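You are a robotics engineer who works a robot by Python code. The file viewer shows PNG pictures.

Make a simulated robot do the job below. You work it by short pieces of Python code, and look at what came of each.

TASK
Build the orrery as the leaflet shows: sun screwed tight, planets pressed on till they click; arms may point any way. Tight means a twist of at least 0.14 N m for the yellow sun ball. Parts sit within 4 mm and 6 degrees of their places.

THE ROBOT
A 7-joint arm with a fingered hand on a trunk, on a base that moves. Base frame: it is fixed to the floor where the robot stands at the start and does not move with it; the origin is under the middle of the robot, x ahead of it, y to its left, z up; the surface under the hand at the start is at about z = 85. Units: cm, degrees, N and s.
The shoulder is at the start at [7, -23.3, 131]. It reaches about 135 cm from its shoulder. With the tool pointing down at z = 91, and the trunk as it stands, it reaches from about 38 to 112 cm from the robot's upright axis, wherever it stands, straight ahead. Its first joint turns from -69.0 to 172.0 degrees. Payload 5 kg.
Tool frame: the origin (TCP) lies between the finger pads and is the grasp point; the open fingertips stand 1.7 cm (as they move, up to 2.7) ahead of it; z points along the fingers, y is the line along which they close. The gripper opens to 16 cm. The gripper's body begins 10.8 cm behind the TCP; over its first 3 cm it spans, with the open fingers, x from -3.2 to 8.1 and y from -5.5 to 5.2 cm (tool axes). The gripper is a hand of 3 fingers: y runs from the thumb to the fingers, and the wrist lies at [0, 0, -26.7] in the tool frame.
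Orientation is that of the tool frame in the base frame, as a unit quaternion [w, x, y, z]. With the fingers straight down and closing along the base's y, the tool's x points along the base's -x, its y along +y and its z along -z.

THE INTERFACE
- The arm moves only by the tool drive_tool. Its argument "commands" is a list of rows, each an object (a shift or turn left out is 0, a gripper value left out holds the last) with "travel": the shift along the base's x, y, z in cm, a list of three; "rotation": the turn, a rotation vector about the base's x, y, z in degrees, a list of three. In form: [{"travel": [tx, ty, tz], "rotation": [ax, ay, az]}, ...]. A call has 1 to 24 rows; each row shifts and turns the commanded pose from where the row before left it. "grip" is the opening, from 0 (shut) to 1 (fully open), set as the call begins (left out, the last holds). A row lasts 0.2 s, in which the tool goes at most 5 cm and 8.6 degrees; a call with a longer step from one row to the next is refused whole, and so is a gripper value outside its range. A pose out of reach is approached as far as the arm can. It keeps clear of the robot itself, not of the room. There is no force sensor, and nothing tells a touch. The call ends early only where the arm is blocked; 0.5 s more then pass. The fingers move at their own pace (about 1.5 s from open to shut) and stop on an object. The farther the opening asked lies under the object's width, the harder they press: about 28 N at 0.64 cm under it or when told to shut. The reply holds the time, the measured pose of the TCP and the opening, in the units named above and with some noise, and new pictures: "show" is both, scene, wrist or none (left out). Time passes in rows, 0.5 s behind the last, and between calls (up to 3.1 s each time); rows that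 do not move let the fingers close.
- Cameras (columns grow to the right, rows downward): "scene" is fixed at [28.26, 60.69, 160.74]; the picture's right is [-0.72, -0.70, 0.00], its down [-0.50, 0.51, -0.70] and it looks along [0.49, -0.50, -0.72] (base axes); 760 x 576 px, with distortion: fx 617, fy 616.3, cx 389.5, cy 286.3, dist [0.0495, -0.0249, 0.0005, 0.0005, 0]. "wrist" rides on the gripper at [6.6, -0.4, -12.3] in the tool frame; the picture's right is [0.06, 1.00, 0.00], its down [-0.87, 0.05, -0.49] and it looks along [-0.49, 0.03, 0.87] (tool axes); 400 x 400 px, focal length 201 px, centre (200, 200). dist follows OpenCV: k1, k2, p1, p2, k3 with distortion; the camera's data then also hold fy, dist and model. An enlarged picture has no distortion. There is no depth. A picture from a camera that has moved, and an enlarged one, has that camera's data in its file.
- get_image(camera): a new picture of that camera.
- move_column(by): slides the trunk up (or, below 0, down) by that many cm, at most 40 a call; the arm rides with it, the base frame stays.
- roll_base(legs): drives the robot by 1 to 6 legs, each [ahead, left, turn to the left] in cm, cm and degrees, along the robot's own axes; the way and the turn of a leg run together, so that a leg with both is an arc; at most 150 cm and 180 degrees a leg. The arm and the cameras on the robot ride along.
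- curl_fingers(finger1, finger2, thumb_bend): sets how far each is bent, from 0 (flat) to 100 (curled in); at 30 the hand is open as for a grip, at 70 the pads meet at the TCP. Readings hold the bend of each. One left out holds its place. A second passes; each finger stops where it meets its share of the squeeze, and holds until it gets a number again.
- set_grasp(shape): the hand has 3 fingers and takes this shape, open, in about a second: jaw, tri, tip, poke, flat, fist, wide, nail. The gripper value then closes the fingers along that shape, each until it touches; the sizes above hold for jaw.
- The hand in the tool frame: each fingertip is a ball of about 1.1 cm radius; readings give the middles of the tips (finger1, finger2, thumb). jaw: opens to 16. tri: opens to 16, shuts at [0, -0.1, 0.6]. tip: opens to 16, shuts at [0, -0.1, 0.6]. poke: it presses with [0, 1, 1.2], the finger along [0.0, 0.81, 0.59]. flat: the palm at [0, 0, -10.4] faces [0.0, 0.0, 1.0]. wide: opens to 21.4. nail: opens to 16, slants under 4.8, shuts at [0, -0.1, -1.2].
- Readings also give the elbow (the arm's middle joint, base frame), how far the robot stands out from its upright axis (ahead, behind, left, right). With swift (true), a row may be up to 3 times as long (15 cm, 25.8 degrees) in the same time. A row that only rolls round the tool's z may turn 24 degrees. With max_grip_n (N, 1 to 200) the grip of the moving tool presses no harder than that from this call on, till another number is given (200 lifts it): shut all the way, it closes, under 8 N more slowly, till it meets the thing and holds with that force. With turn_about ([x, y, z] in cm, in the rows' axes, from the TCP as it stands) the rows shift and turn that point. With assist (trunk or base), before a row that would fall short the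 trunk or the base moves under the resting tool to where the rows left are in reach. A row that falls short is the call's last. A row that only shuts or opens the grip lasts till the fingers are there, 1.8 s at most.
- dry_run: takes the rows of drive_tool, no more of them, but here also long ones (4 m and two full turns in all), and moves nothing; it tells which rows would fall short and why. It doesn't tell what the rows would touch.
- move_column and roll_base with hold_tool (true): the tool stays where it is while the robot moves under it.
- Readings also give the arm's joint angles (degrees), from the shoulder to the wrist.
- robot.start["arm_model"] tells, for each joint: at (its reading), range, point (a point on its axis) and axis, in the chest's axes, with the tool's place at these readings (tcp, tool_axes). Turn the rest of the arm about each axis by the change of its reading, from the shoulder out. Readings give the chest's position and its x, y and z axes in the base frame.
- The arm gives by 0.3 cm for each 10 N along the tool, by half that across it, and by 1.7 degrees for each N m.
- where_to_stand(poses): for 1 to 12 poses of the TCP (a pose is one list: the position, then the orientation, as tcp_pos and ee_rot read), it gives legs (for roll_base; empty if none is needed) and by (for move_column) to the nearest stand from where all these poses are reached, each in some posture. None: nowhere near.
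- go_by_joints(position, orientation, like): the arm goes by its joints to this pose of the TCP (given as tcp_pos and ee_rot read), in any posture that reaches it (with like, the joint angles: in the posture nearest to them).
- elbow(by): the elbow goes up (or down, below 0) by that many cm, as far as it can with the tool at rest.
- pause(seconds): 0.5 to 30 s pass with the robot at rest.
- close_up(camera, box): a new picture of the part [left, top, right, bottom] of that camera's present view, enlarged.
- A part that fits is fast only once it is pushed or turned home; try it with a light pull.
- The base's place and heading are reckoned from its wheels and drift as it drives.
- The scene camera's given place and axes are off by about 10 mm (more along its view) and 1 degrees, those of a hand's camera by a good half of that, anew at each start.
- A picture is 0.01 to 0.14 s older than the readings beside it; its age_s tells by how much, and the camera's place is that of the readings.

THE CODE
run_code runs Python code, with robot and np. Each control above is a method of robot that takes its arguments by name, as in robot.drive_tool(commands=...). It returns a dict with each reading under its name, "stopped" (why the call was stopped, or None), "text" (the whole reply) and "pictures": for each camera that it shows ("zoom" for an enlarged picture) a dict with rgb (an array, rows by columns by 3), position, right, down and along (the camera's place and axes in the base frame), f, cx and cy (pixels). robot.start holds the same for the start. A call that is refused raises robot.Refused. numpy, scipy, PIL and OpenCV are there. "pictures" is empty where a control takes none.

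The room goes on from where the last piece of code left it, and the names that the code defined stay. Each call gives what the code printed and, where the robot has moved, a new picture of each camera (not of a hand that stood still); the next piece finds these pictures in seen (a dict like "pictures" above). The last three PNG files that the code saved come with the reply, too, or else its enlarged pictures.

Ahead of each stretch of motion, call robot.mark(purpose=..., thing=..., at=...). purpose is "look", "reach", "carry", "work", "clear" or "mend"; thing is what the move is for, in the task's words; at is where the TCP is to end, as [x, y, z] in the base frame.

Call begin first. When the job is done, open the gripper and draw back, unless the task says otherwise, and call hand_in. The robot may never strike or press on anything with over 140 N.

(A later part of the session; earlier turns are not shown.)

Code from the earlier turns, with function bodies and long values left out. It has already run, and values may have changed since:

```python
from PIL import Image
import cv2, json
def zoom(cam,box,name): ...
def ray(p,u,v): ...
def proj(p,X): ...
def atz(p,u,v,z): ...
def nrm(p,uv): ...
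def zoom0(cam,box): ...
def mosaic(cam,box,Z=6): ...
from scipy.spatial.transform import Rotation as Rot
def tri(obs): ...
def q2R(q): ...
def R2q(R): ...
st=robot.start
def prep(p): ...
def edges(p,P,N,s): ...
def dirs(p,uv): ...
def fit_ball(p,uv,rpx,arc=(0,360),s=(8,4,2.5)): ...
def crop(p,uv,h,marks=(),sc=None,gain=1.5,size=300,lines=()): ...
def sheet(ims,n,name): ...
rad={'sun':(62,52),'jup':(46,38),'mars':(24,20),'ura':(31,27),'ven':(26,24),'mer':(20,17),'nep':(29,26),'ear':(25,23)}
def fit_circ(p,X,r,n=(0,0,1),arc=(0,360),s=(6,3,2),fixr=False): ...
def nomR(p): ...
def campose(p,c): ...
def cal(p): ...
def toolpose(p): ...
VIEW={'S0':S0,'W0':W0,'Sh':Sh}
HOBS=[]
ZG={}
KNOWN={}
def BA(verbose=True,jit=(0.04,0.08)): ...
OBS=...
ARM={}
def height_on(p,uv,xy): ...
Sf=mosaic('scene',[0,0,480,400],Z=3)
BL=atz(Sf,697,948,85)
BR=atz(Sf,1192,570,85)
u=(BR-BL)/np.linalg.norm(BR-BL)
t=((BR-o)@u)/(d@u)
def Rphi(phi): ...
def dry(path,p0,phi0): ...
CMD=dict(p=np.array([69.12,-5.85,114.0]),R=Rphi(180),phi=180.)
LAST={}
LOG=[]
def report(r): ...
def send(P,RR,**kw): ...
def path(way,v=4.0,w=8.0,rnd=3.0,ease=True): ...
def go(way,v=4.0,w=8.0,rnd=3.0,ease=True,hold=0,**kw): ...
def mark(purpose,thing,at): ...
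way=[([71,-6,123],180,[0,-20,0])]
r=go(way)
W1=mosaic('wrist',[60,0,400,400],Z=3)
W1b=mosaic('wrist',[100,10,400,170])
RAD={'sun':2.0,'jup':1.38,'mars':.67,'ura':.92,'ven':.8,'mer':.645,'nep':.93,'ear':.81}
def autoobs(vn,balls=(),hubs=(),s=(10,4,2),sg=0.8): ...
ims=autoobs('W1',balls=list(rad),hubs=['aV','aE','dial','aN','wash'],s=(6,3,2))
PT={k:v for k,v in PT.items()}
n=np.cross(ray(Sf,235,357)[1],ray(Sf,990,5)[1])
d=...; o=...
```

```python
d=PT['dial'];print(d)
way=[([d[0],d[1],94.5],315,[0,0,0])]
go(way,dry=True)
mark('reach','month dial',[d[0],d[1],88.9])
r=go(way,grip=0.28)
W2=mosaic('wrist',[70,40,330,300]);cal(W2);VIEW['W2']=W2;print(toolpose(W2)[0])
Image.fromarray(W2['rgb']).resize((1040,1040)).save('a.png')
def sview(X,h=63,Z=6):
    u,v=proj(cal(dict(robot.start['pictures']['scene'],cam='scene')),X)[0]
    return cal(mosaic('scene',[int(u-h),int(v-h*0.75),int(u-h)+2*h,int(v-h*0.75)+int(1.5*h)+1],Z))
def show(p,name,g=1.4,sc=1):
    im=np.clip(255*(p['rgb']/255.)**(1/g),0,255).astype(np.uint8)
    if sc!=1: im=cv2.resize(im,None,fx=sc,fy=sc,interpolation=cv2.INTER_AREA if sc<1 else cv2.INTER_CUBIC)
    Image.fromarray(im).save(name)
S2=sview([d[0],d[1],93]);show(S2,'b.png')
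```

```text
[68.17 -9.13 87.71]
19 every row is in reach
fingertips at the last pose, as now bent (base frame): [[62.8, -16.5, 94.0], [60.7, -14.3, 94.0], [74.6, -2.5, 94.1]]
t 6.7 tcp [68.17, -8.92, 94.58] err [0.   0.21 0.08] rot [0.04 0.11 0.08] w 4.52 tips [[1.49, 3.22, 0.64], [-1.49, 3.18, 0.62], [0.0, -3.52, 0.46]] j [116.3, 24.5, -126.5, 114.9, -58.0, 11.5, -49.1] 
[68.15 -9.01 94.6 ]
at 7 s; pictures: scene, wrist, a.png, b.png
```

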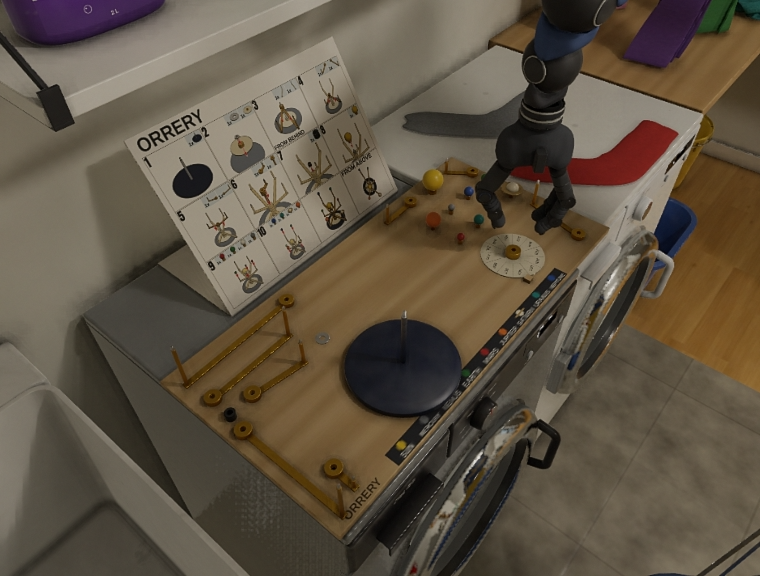

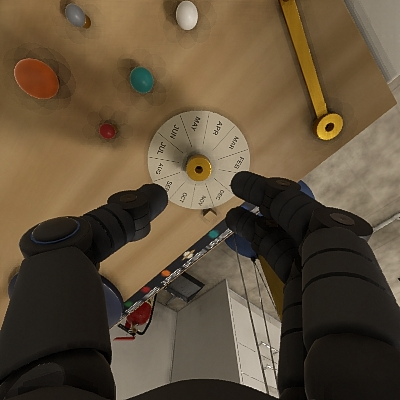

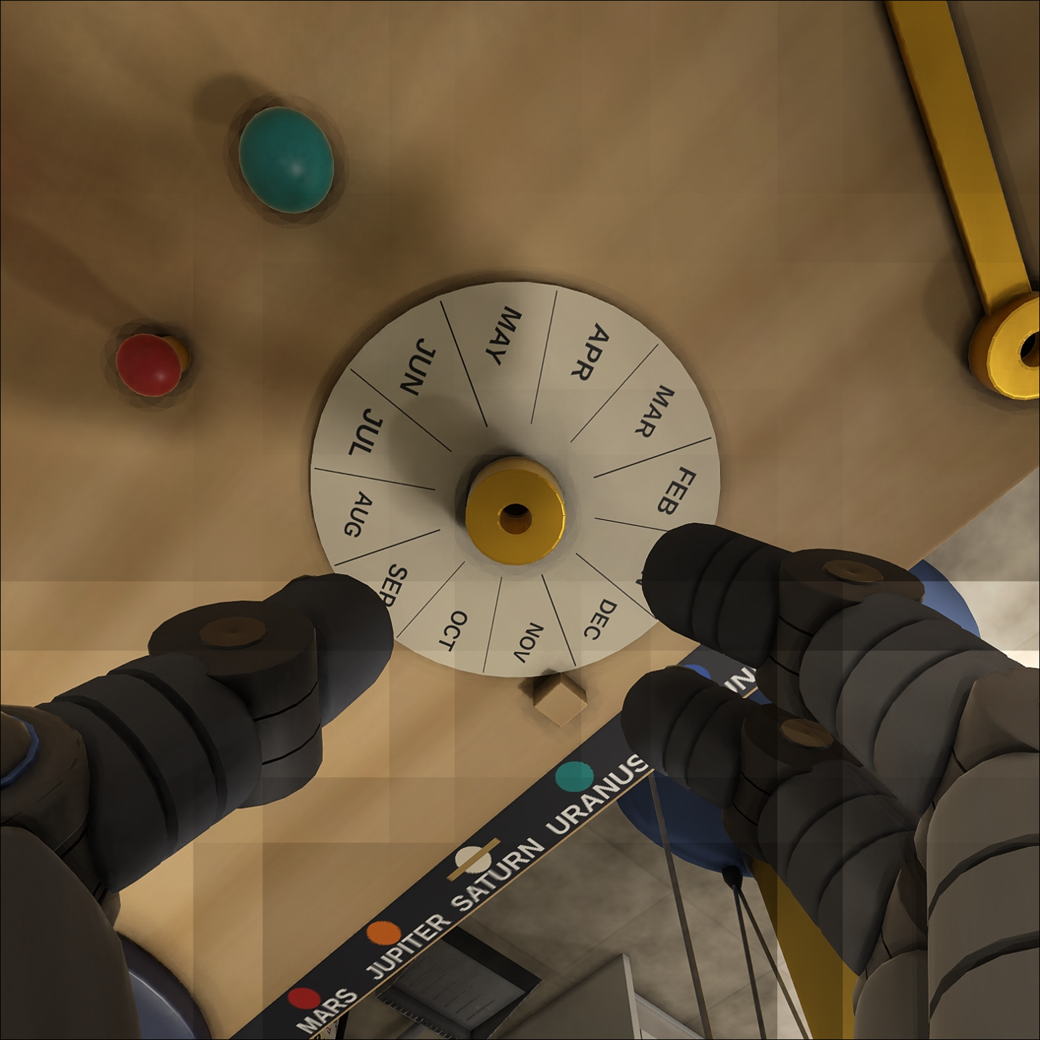

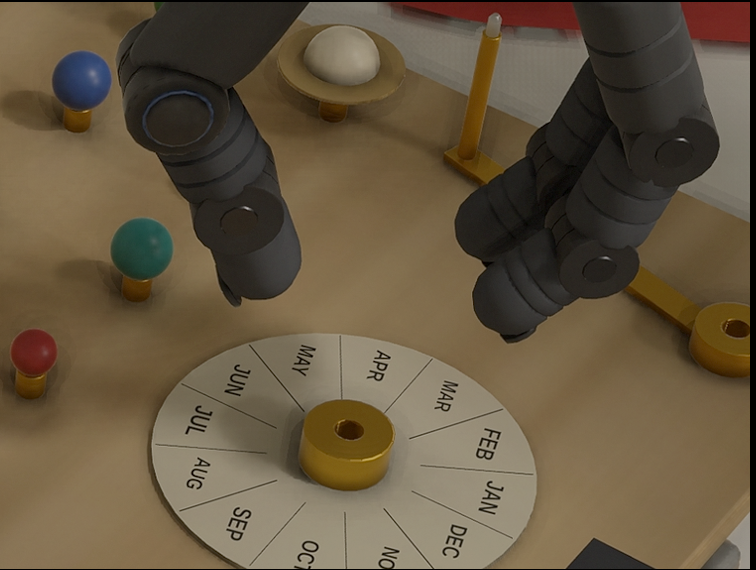

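```python
W2=mosaic('wrist',[0,0,360,260]);cal(W2);VIEW['W2']=W2
ims=autoobs('W2',balls=['mars','ura','ven','mer','jup'],hubs=['dial','aJ'],s=(14,6,3,2),sg=1.2)
def tipobs(vn,tips,which=(0,1,2),add=True,tp=None):
    p=VIEW[vn];ims=[]
    for i in which:
        t=np.array(tips[i])
        if p['cam']=='wrist':
            o,R=toolpose(p);arc=[(130,290),(130,290),(270,420)][i]
        else:
            o,R=tp;arc=[(110,240),(100,240),(-20,90)][i]
        X=o+R@t;uv=proj(p,X)[0];rp=[1.02,1.02,1.12][i]/((X-p['position'])@p['along'])*p['f']
        c,al,E,e=fit_ball(p,uv,rp,arc,s=(12,5,3));print('tip',i,(c-uv).round(1),round(np.linalg.norm(X-p['position'])*np.sin(al),3),round(e,2))
        ims.append(crop(p,c,rp*1.5,[E,c,uv],size=200))
        if add:
            if p['cam']=='wrist': HOBS.append((vn,t,c,6.))
            else: n='%s_t%d'%(vn,i);KNOWN[n]=(X,0.08);OBS.append((vn,n,c,2.))
    return ims
VIEW['S2']=S2
ims+=tipobs('W2',LAST['fingertips'])+tipobs('S2',LAST['fingertips'],tp=(np.array([68.16,-8.97,94.59]),toolpose(W2)[1]))
sheet(ims,7,'a.png');BA()
print(PT['dial'],PT['postb'])
```

```text
mars [-4.1 -2.4] 0.684 0.25 True
ura [-6.3 -1.9] 0.939 0.2 True
ven [-8.5  0.9] 0.792 0.13 True
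mer [-4.9 -1.9] 0.644 0.24 True
jup [-3.6 -2. ] 1.388 0.14 True
dial [-5.6 -2.4] 1.292 0.34 True
aJ [-8.9 -0.2] 1.192 0.13 True
tip 0 [ 1.2 -0.2] 1.025 0.54
tip 1 [5.1 3.7] 1.052 0.42
tip 2 [3.6 0.1] 1.185 0.49
tip 0 [ 5.3 -5.7] 1.017 0.3
tip 1 [ 6.6 -3.5] 1.011 0.28
tip 2 [ 7.7 -3.1] 1.165 0.23
cal {'scene': array([-0.14,  0.44,  0.23, -0.63, -0.54, -0.44]), 'wrist': array([-0.06, -0.46, -0.69,  0.67,  0.41,  0.03])} 
sd [0.26 0.15 0.22 0.09 0.14 0.15 0.06 0.05 0.05 0.11 0.15 0.15] 
Z {'board': np.float64(86.192), 'hub': np.float64(87.026)} [0.08 0.07] cost 14.2
S0 rms 0.61  []
S2 rms 0.83  []
Sh rms 0.62  []
W0 rms 0.39 [ 0.    0.02 -0.02  0.01  0.01  0.04] []
W1 rms 0.27 [-0.01  0.01  0.01  0.07 -0.01 -0.02] []
W2 rms 0.24 [ 0.   -0.02  0.01 -0.01 -0.03  0.01] []
hand [[-0.7, 0.3], [0.9, -1.5], [-1.0, 4.4], [-1.3, 1.1], [-5.2, -3.2], [-3.6, 0.8]]
[68.23 -9.09 87.57] [65.03 21.48 87.79]
at 7 s; pictures: a.png
```

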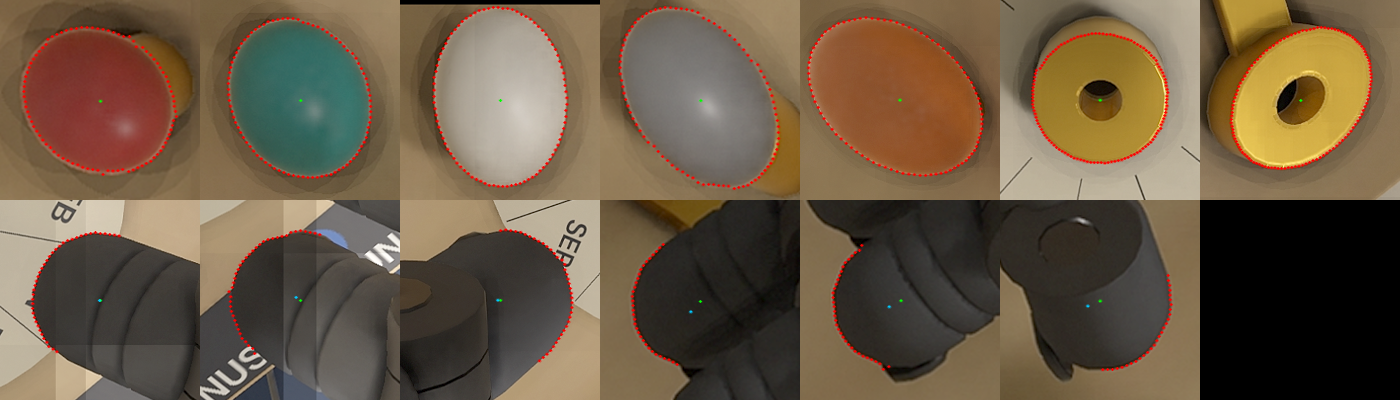

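```python
CMD['p']=CMD['p']+[-0.02,0.16,0.07]
zb=86.19
def tcp_for(X,phi,off,z): 
    p=np.array(X,float)-Rphi(phi)@[off[0],off[1],0];p[2]=z;return p
g=tcp_for(PT['dial'],315,(0,0.2),88.27)
mark('reach','month dial',g)
go([(g,315)],v=2.5,grip=0.22)
def grip(val,n=None,rows=1):
    kw={} if n is None else dict(max_grip_n=n)
    return report(robot.drive_tool(commands=[dict(travel=[0,0,0],rotation=[0,0,0])]*rows,grip=val,**kw))
grip(0,15)
def wview(box=(134,140,266,272),Z=6): return cal(mosaic('wrist',list(box),Z))
W=wview();S=sview(g);show(W,'a.png');show(S,'b.png');print(toolpose(W)[0]-CMD['p'])
```

```text
t 7.9 tcp [68.44, -9.1, 88.28] err [ 0.07 -0.15  0.01] rot [0.04 0.11 0.08] w 3.34 tips [[1.55, 2.7, 0.63], [-1.54, 2.69, 0.6], [-0.01, -2.85, 0.51]] j [111.0, 23.7, -128.0, 113.0, -56.3, 6.8, -50.2] 
t 9.2 tcp [68.29, -9.08, 88.17] err [-0.08 -0.13 -0.1 ] rot [0.04 0.11 0.08] w 1.33 tips [[1.55, 1.54, 0.62], [-1.49, 1.55, 0.65], [-0.01, -1.89, 0.51]] j [110.9, 23.7, -127.9, 112.9, -56.2, 6.8, -50.2] 
[ 0.04 -0.26 -0.07]
at 9 s; pictures: scene, wrist, a.png, b.png
```

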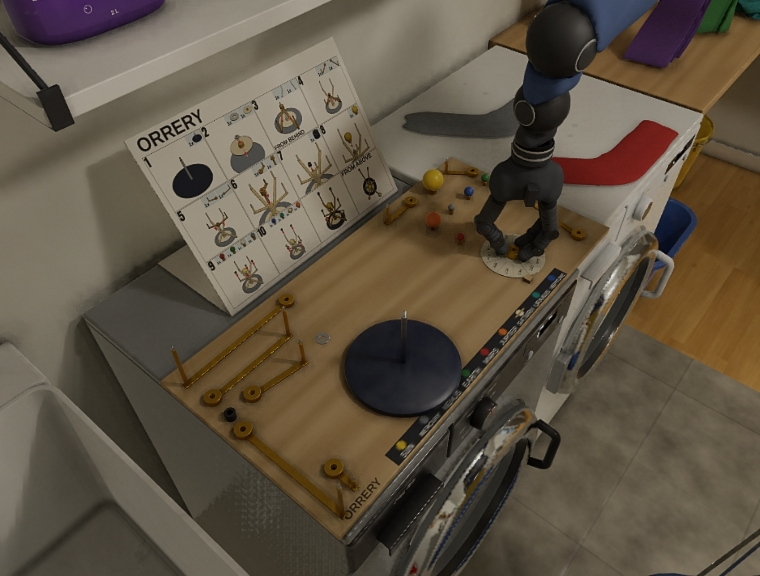

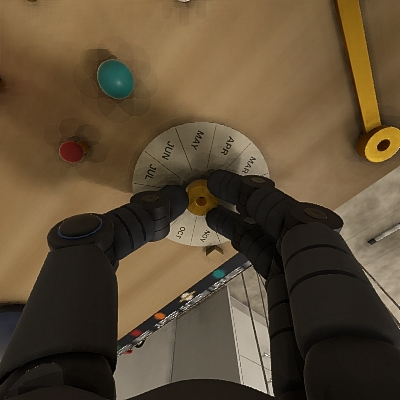

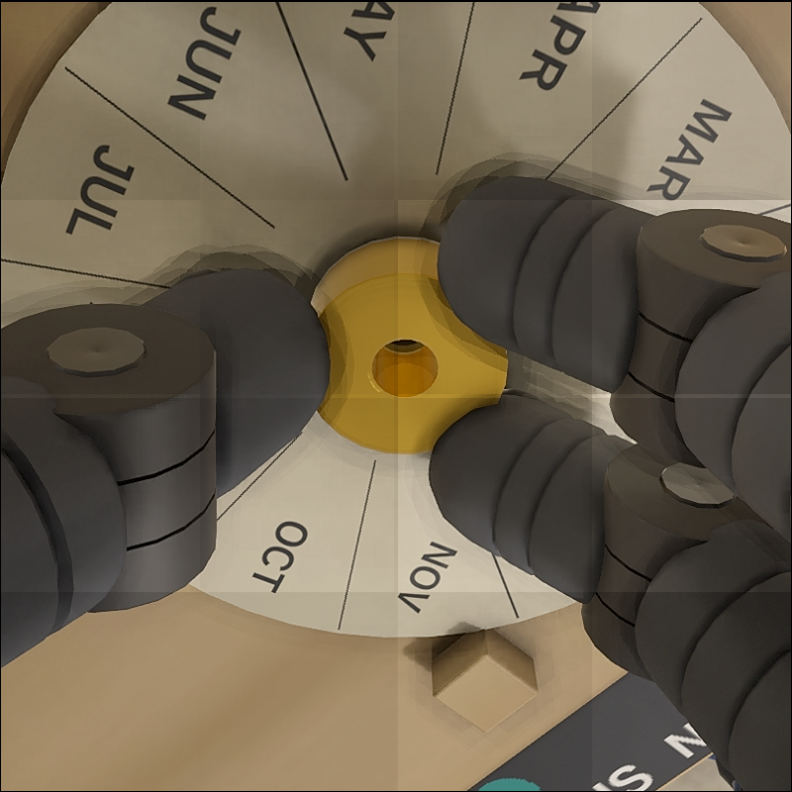

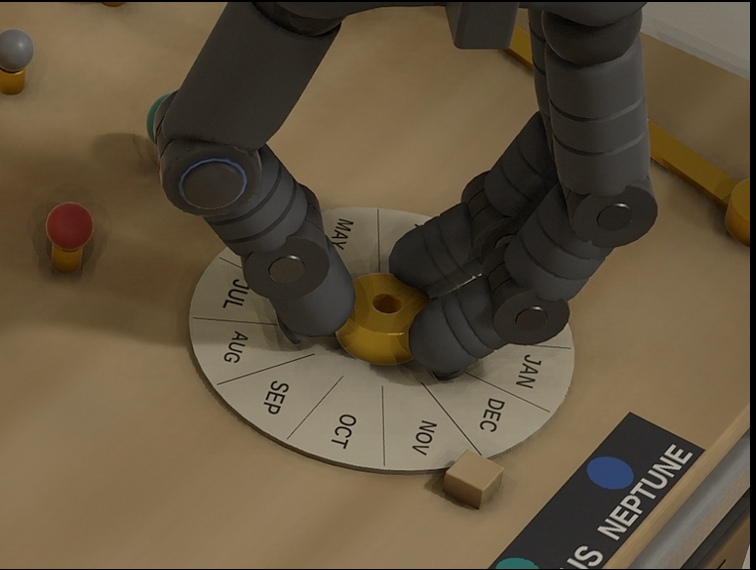

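```python
def intool(p,X):
    o,R=toolpose(p);return R.T@(np.array(X)-o)
X,rr,E,e=fit_circ(W,PT['dial'],0.425,s=(14,5,3));print('hole',X,rr,e,intool(W,X))
X2,rr,E2,e=fit_circ(S,PT['dial'],0.425,s=(6,3,2));print('hole S',X2,rr,e)
HOLD0=W
POST=PT['postb'][:2].copy()
v=np.r_[POST+8.5*np.array([np.cos(np.radians(-45)),np.sin(np.radians(-45))]),102.0]
mark('carry','month dial',[*POST,89.9])
go([(g+[0,0,6],315),(v-[0,8,0],315),(v,315)],v=3.5)
W3=wview((100,100,300,360));S3=sview([*POST,96]);show(W3,'a.png',sc=0.7);show(S3,'b.png');print(toolpose(W3)[0]-CMD['p'])
```

```text
hole [68.24 -9.3  87.57] 0.4165913572460358 0.09120109176657222 [-0.05  0.19  0.64]
hole S [68.18 -9.13 87.57] 0.40314775391204893 0.10789333758740541
t 11.9 tcp [71.1, 15.3, 102.11] err [ 0.06 -0.17  0.11] rot [ 0.04  0.11 -0.03] w 1.3 tips [[1.55, 1.54, 0.62], [-1.49, 1.55, 0.65], [-0.03, -1.82, 0.49]] j [116.2, 3.1, -116.1, 97.3, -62.4, 22.8, -41.3] 
[ 0.29 -0.18  0.12]
at 12 s; pictures: scene, wrist, a.png, b.png
```

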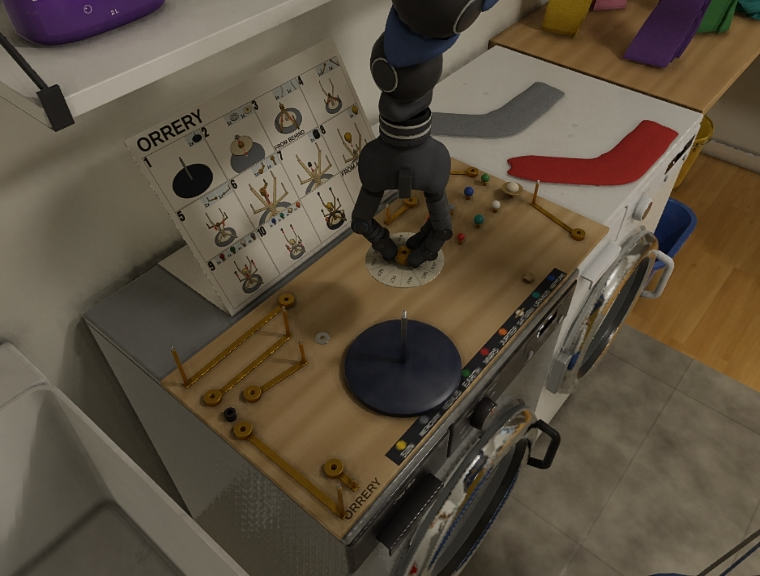

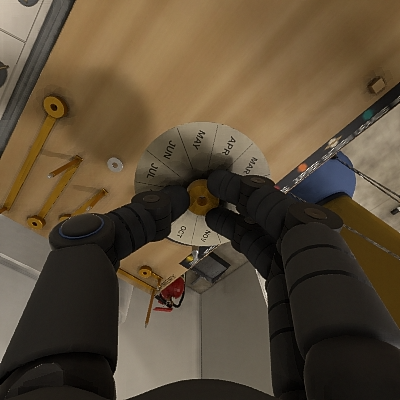

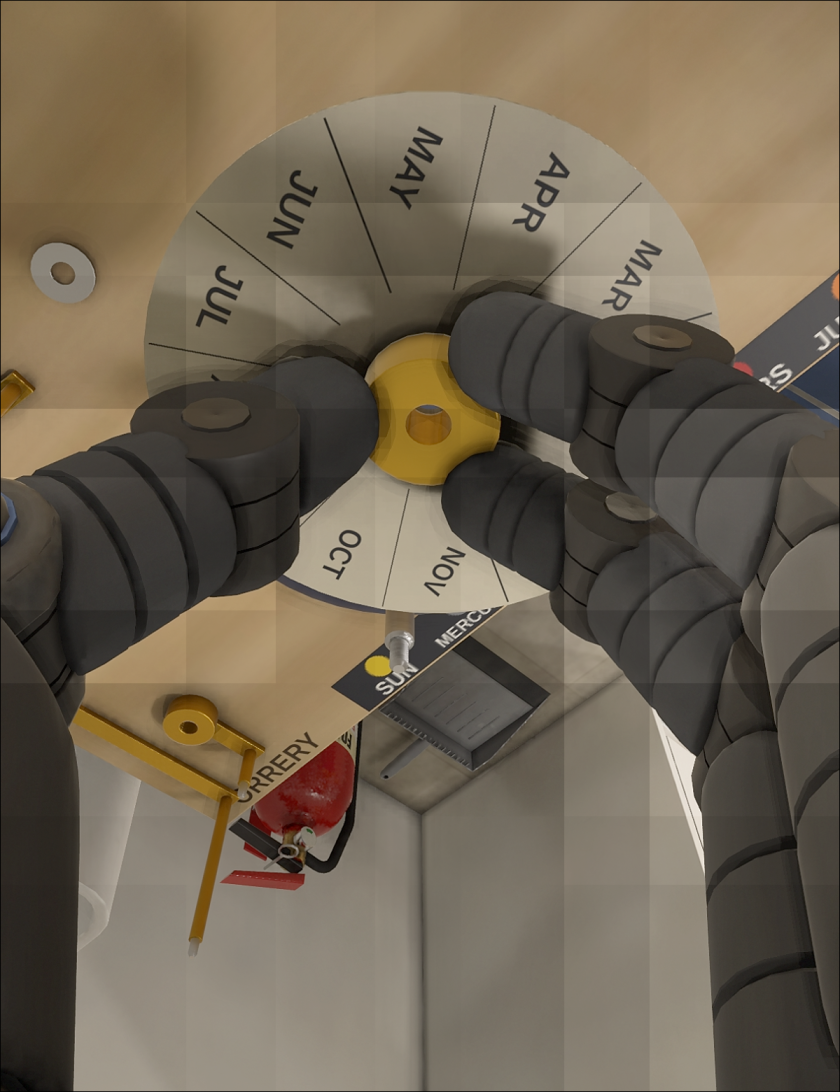

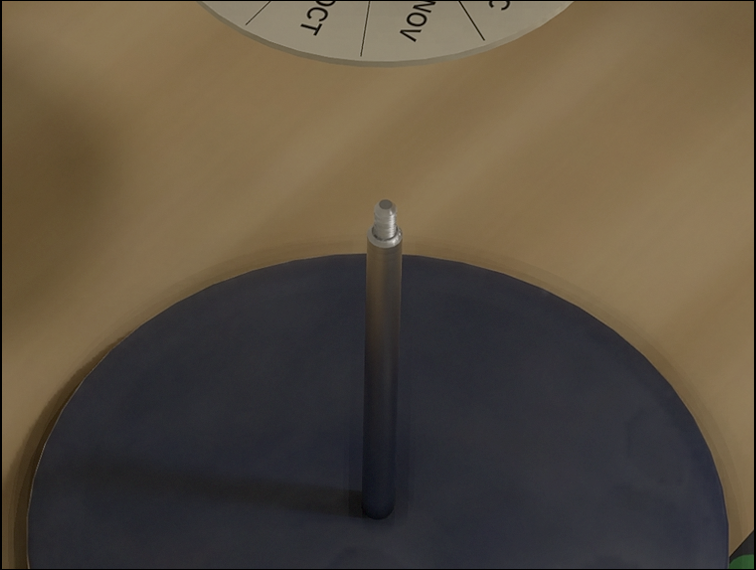

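```python
def gridcrop(p,uv,h,marks=(),size=480,step=10,gain=1.5):
    im=crop(p,uv,h,marks,size=size,gain=gain).copy();u,v=int(uv[0]),int(uv[1]);sc=size/(2*h)
    for x in range((u-h)//step*step+step,u+h,step):
        X=int(round((x-u+h)*sc));cv2.line(im,(X,0),(X,6),(255,255,0),1)
        if (x//step)%2==0: cv2.putText(im,str(x),(X-12,18),0,0.38,(255,255,0),1,cv2.LINE_AA)
    for y in range((v-h)//step*step+step,v+h,step):
        Y=int(round((y-v+h)*sc));cv2.line(im,(0,Y),(6,Y),(255,255,0),1)
        if (y//step)%2==0: cv2.putText(im,str(y),(8,Y+4),0,0.38,(255,255,0),1,cv2.LINE_AA)
    return im
def ring(p,X,r,n=24):
    t=np.linspace(0,2*np.pi,n,endpoint=False);return proj(p,np.array(X)+r*np.c_[np.cos(t),np.sin(t),0*t])
S3b=sview(CMD['p']);VIEW.update(W3=W3,S3=S3,S3b=S3b)
Xh=CMD['p']+Rphi(315)@[-0.05,0.19,0.64]
Xs,rr,Es,e=fit_circ(S3b,Xh,0.41,s=(10,4,2));print(Xs,rr,e)
o,R=toolpose(W3);Xw,rr,Ew,e=fit_circ(W3,o+R@[-0.05,0.19,0.64],0.42,s=(6,3,2));print(Xw,rr,e,intool(W3,Xw))
print(height_on(S3,(385.5,204),POST),height_on(S3,(385,235),POST))
sheet([gridcrop(W3,(571,930),40),gridcrop(S3,(385,225),40),crop(W3,proj(W3,Xw)[0],60,[Ew],size=480),crop(S3b,proj(S3b,Xs)[0],40,[Es],size=480)],2,'a.png')
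```

```text
[ 71.01  15.3  101.36] 0.4137015563894646 0.18732151989073287
[ 71.15  15.15 101.48] 0.41593283512303797 0.22509968855863222 [-0.04  0.23  0.64]
(np.float64(98.8034680574046), np.float64(0.0217878676023638)) (np.float64(97.75745345266895), np.float64(0.027260180606100273))
at 12 s; pictures: a.png
```

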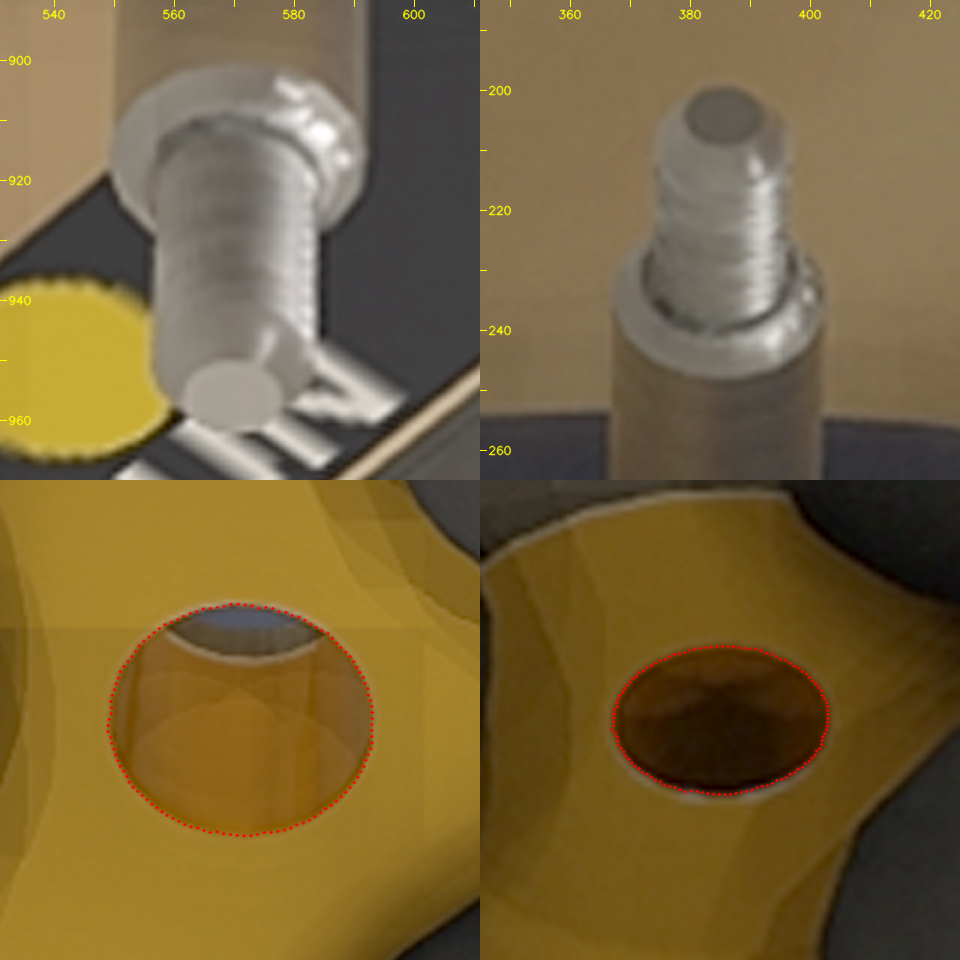

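```python
W3b=wview((0,60,140,250));VIEW['W3b']=W3b
def sameview(vn,vn2):
    # move the observations of vn2 into the pixel frame of vn (same camera pose)
    a,b=VIEW[vn],VIEW[vn2]
    for i,o in enumerate(OBS):
        if o[0]==vn2: OBS[i]=(vn,o[1],(np.array(o[2])-[b['cx'],b['cy']])/b['f']*a['f']+[a['cx'],a['cy']],o[3])
ims=autoobs('W3b',hubs=['aN','wash','aMa','aS'],s=(12,5,2),sg=1.)+autoobs('W3',hubs=['aMe'],s=(12,5,2),sg=1.);sameview('W3','W3b')
OBS+=[('W3','tip',(569.8,955.7),0.7),('S3','tip',(385.5,204.2),0.7),('W3','dial3',proj(W3,Xw)[0],0.7),('S3b','dial3',proj(S3b,Xs)[0],0.7)]
BA(jit=(0.1,0.08));sheet(ims,5,'a.png')
print(PT['tip'],PT['postb'],PT['dial3'],CMD['p'])
for k in PT: print(k,PT[k],end='; ')
```

```text
aN [ -3.5 -10.6] 1.204 0.16 True
wash [-1.6 -7.2] 1.104 0.12 True
aMa [-3.4 -3. ] 1.229 0.74 False
aS [-3.5 -4.8] 1.188 0.35 True
aMe [-1.1 -2.2] 1.192 0.25 True
cal {'scene': array([-0.18,  0.47,  0.32, -0.58, -0.52, -0.37]), 'wrist': array([-0.05, -0.47, -0.67,  0.65,  0.34,  0.05])} 
sd [0.23 0.15 0.27 0.08 0.13 0.12 0.05 0.04 0.05 0.1  0.12 0.14] 
Z {'board': np.float64(86.171), 'hub': np.float64(87.023)} [0.1 0.1] cost 14.5
S0 rms 0.6  []
S2 rms 0.82  []
S3 rms 0.02  []
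S3b rms 0.05  []
Sh rms 0.61  []
W0 rms 0.39 [ 0.01  0.03 -0.03 -0.   -0.01  0.01] []
W1 rms 0.28 [-0.01  0.02  0.01  0.05 -0.01 -0.04] []
W2 rms 0.2 [ 0.03 -0.08  0.03 -0.   -0.03 -0.  ] []
W3 rms 0.12 [-0.05  0.06 -0.06 -0.01  0.    0.04] []
hand [[1.9, -0.4], [3.2, -1.7], [-1.1, 4.3], [-0.1, 0.5], [-4.0, -3.3], [-3.4, 0.6]]
[65.07 21.43 98.79] [65.11 21.43 87.75] [ 71.06  15.25 101.33] [ 71.04  15.47 102.  ]
Lc [ 61.34 -11.71  86.17]; Ljup [58.9   5.68 86.17]; Lmars [58.42 10.66 86.17]; Lnep [60.34 -9.32 86.17]; Lura [59.87 -4.32 86.17]; aE [90.55 -6.97 87.02]; aJ [ 63.04 -21.25  87.02]; aV [ 88.33 -22.44  87.02]; dial [68.26 -9.12 87.56]; ear [ 84.38 -21.43  87.78]; f1_0 [ 67.68   3.18 113.41]; f2_0 [ 70.72   3.21 113.45]; jup [82.77 -4.63 88.34]; mars [76.77 -5.22 87.63]; mer [ 83.29 -10.23  87.6 ]; nep [ 83.82 -15.8   87.93]; pinMa [76.   31.1  91.37]; postb [65.11 21.43 87.75]; sat [ 78.29 -21.94  88.49]; sun [ 90.07 -12.51  89.08]; th_0 [ 69.17 -15.02 113.53]; ura [ 77.3  -10.8   87.91]; ven [ 77.84 -16.4   87.75]; wash [77.62 26.17 86.3 ]; aN [87.27 25.37 87.02]; aS [80.16 44.1  87.02]; aMa [76.72 39.85 87.02]; aU [72.88 44.17 87.02]; aMe [60.14 39.28 87.02]; S2_t0 [ 66.94 -12.35  93.99]; S2_t1 [ 64.81 -10.21  93.99]; S2_t2 [70.59 -6.53 94.16]; dial3 [ 71.06  15.25 101.33]; tip [65.07 21.43 98.79];
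at 12 s; pictures: a.png
```

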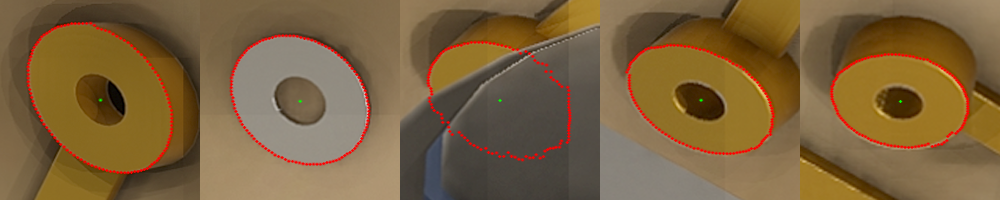

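```python
POST=np.array([65.08,21.43]);ZT=98.79
t=CMD['p']+np.r_[POST-PT['dial3'][:2],-0.8]
go([(t,315)],v=3.5)
def holepos(rad_=0.415,off=(-0.04,0.23,0.64),s=(8,4,2),arcs=((0,360),(0,360)),sv=True):
    W=wview((167,167,233,233));o,R=toolpose(W)
    Xw,rw,Ew,ew=fit_circ(W,o+R@off,rad_,s=s,arc=arcs[0],n=-R[:,2]);tw=intool(W,Xw)
    S=sview(CMD['p']);Xs,rs,Es,es=fit_circ(S,CMD['p']+CMD['R']@tw,rad_,s=s,arc=arcs[1])
    print('in tool',tw.round(3),round(rw,3),round(ew,2),'| by cmd',CMD['p']+CMD['R']@tw,'by wrist',Xw,'by scene',Xs,round(rs,3),round(es,2))
    sheet([crop(W,proj(W,Xw)[0],150,[Ew],size=500),crop(S,proj(S,Xs)[0],120,[Es,proj(S,[*POST,Xs[2]]),proj(S,[*POST,ZT])],size=500)],2,'a.png')
    return tw,Xs,W,S
tw,Xs,W,S=holepos()
```

```text
t 13.2 tcp [65.01, 21.45, 101.3] err [-0.05 -0.2   0.1 ] rot [ 0.    0.   -0.03] w 1.3 tips [[1.55, 1.54, 0.62], [-1.49, 1.55, 0.65], [-0.03, -1.82, 0.49]] j [115.7, -1.8, -112.8, 99.7, -62.6, 21.2, -33.5] 
in tool [-0.04  0.22  0.64] 0.415 0.24 | by cmd [ 64.88  21.52 100.56] by wrist [ 64.87  21.32 100.62] by scene [ 64.97  21.45 100.56] 0.415 0.2
at 13 s; pictures: scene, wrist, a.png
```

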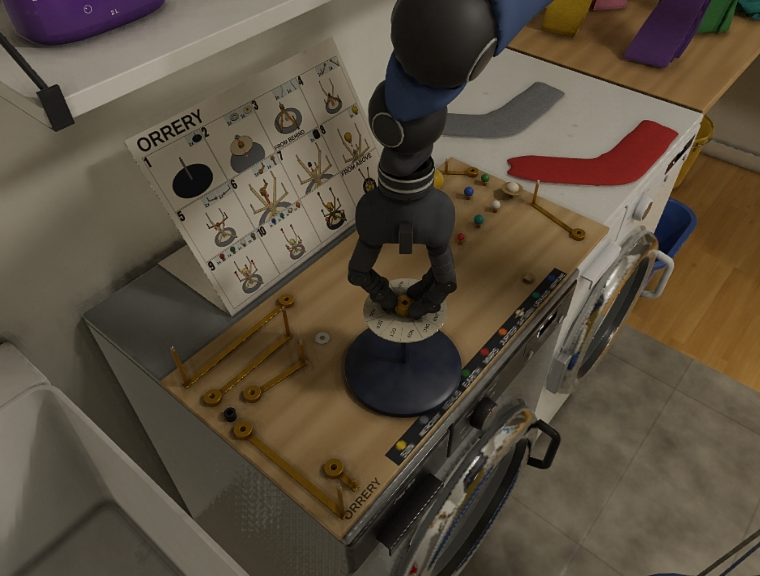

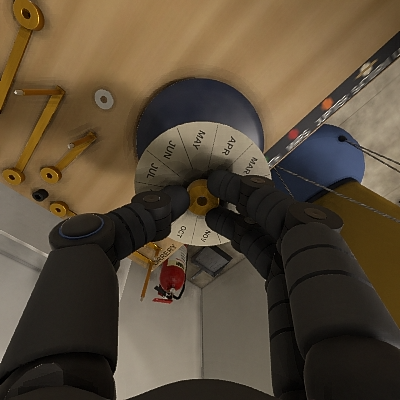

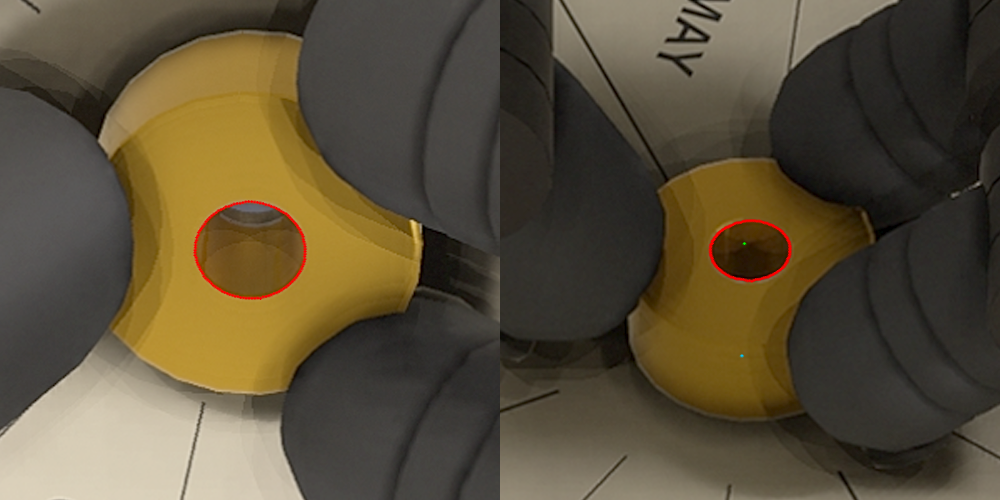

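```python
t=CMD['p']+[0.09,-0.01,0]
go([(t-[0,0,0.3],315),(t-[0,0,2.2],315)],v=0.6,rnd=0.1)
tw,Xs,W,S=holepos()
```

```text
t 14.4 tcp [65.17, 21.56, 99.04] err [ 0.02 -0.08  0.04] rot [ 0.    0.   -0.03] w 1.3 tips [[1.55, 1.54, 0.62], [-1.49, 1.55, 0.65], [-0.03, -1.82, 0.49]] j [114.4, -2.4, -114.1, 99.4, -61.5, 19.8, -33.4] 
in tool [-0.03  0.22  0.64] 0.413 0.37 | by cmd [64.98 21.5  98.36] by wrist [65.01 21.32 98.51] by scene [65.05 21.51 98.36] 0.416 0.32
at 14 s; pictures: scene, wrist, a.png
```

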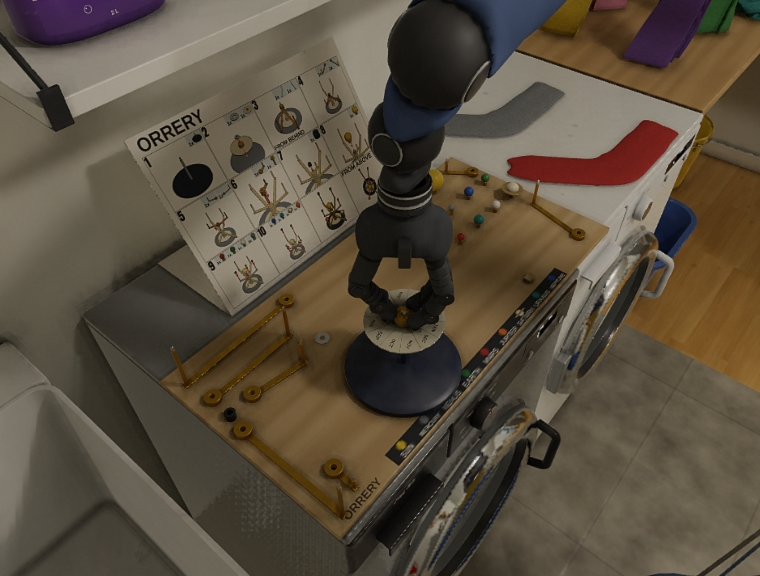

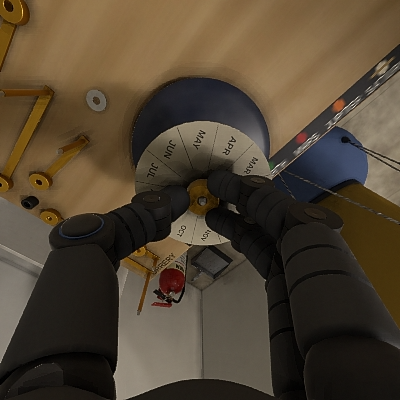

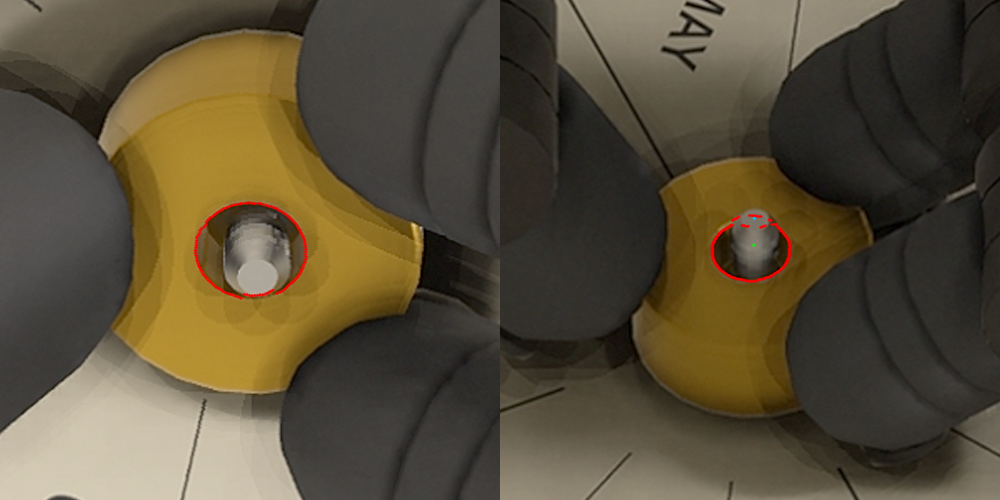

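```python
t=CMD['p']+[-0.02,-0.05,0];t[2]=89.85
go([(t,315)],v=2.0)
W=wview();S=sview([*POST,91]);show(W,'a.png');show(S,'b.png');print(toolpose(W)[0]-CMD['p'])
```

```text
t 15.9 tcp [65.14, 21.61, 89.91] err [0.01 0.02 0.06] rot [0.04 0.11 0.08] w 1.29 tips [[1.55, 1.54, 0.62], [-1.49, 1.55, 0.65], [-0.05, -1.8, 0.43]] j [108.1, -4.0, -118.2, 97.9, -58.6, 13.9, -33.8] 
[0.21 0.01 0.26]
at 16 s; pictures: scene, wrist, a.png, b.png
```

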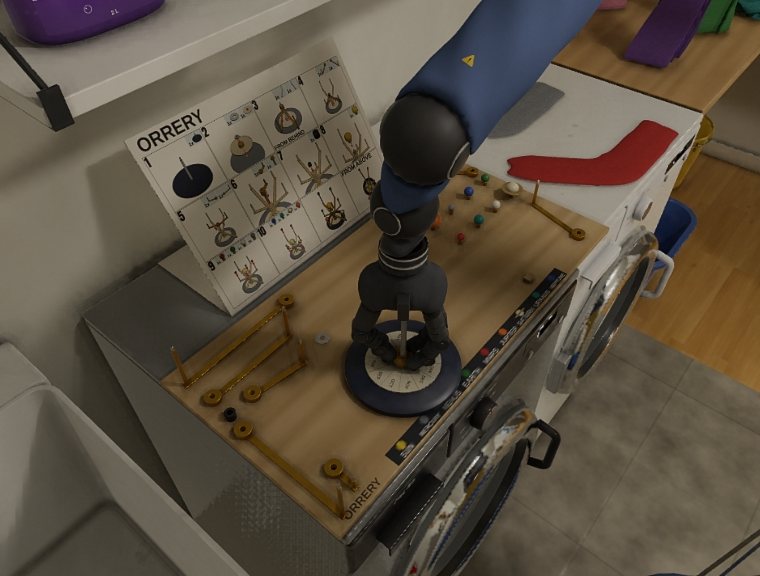

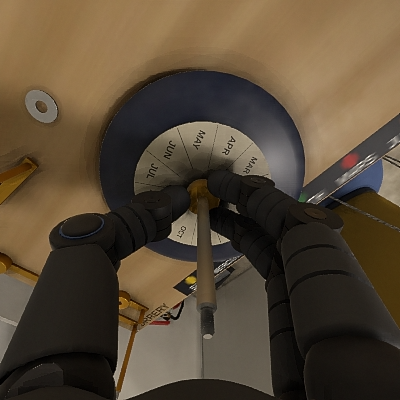

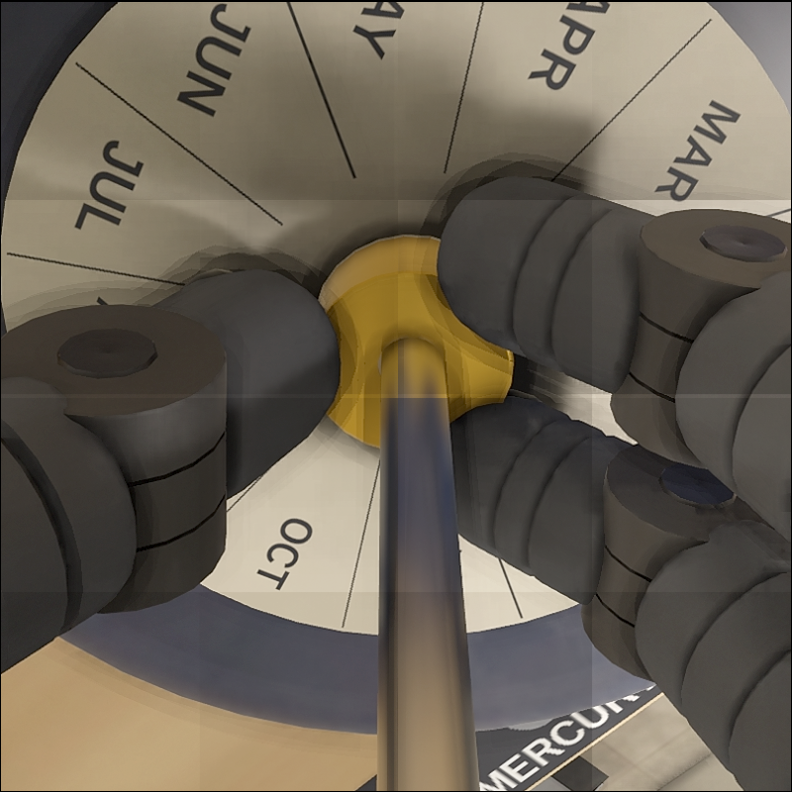

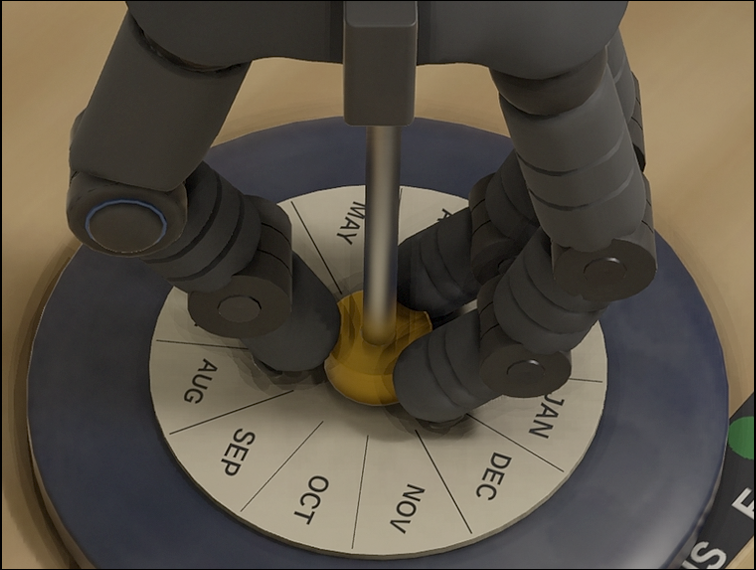

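```python
X,rr,E,e=fit_circ(S,[*POST,87.95],5.5,s=(12,5,2),arc=(-75,75));print(X,rr,e,height_on(S,proj(S,X)[0],POST))
AM=robot.start['arm_model']
def fk(q,chest=None,axes=None):
    chest=np.array(LAST['chest position'] if chest is None else chest);A=np.array(LAST['chest axes'] if axes is None else axes).T
    R=np.eye(3);t=np.zeros(3);pts=[];ax=[]
    for i in range(7):
        p=np.array(AM['point'][i]);a=np.array(AM['axis'][i]);a=a/np.linalg.norm(a)
        pts.append(R@p+t);ax.append(R@a)
        Ri=Rot.from_rotvec(a*np.radians(q[i]-AM['at'][i])).as_matrix()
        t=R@(p-Ri@p)+t;R=R@Ri
    tcp=R@AM['tcp']+t;Rt=R@np.array(AM['tool_axes']).T
    return np.array(pts)@A.T+chest,np.array(ax)@A.T,A@tcp+chest,A@Rt
pts,ax,tcp,Rt=fk(LAST['joint angles']);print(pts,ax,tcp,LAST['tcp_pos'],LAST['elbow'],LAST['chest position'])
SA=cal(mosaic('scene',[320,0,580,330],Z=3))
im=np.clip(255*(SA['rgb']/255.)**0.7,0,255).astype(np.uint8)
for q in proj(SA,pts[3:]): cv2.circle(im,tuple(int(x) for x in q),4,(255,0,0),-1)
Image.fromarray(im).save('a.png');print(proj(SA,pts[3:]),(pts[3:]-SA['position'])@SA['along']/SA['f'])
```

```text
[65.1  21.45 87.95] 5.531411807962805 0.26324641379797253 (np.float64(87.95707902584299), np.float64(0.02906624236467411))
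[[  6.99 -14.22 131.  ]
 [  6.99 -23.01 131.01]
 [ 22.97 -21.82 136.23]
 [ 60.58 -15.74 146.62]
 [ 62.34  21.46 125.98]
 [ 64.59  21.88 116.83]
 [ 64.6   21.86 111.33]] [[ 0.   -1.    0.  ]
 [ 0.31 -0.   -0.95]
 [ 0.95  0.07  0.31]
 [-0.3   0.47  0.83]
 [ 0.95  0.19  0.24]
 [-0.2   0.98 -0.  ]
 [ 0.   -0.   -1.  ]] [64.65 21.81 90.16] [65.14, 21.61, 89.91] [60.66, -16.16, 146.69] [0.6, -0.08, 130.91]
[[1128.98 -510.11]
 [ 324.66  429.2 ]
 [ 261.2   622.73]
 [ 258.54  732.74]] [0.03 0.03 0.04 0.04]
at 16 s; pictures: a.png
```

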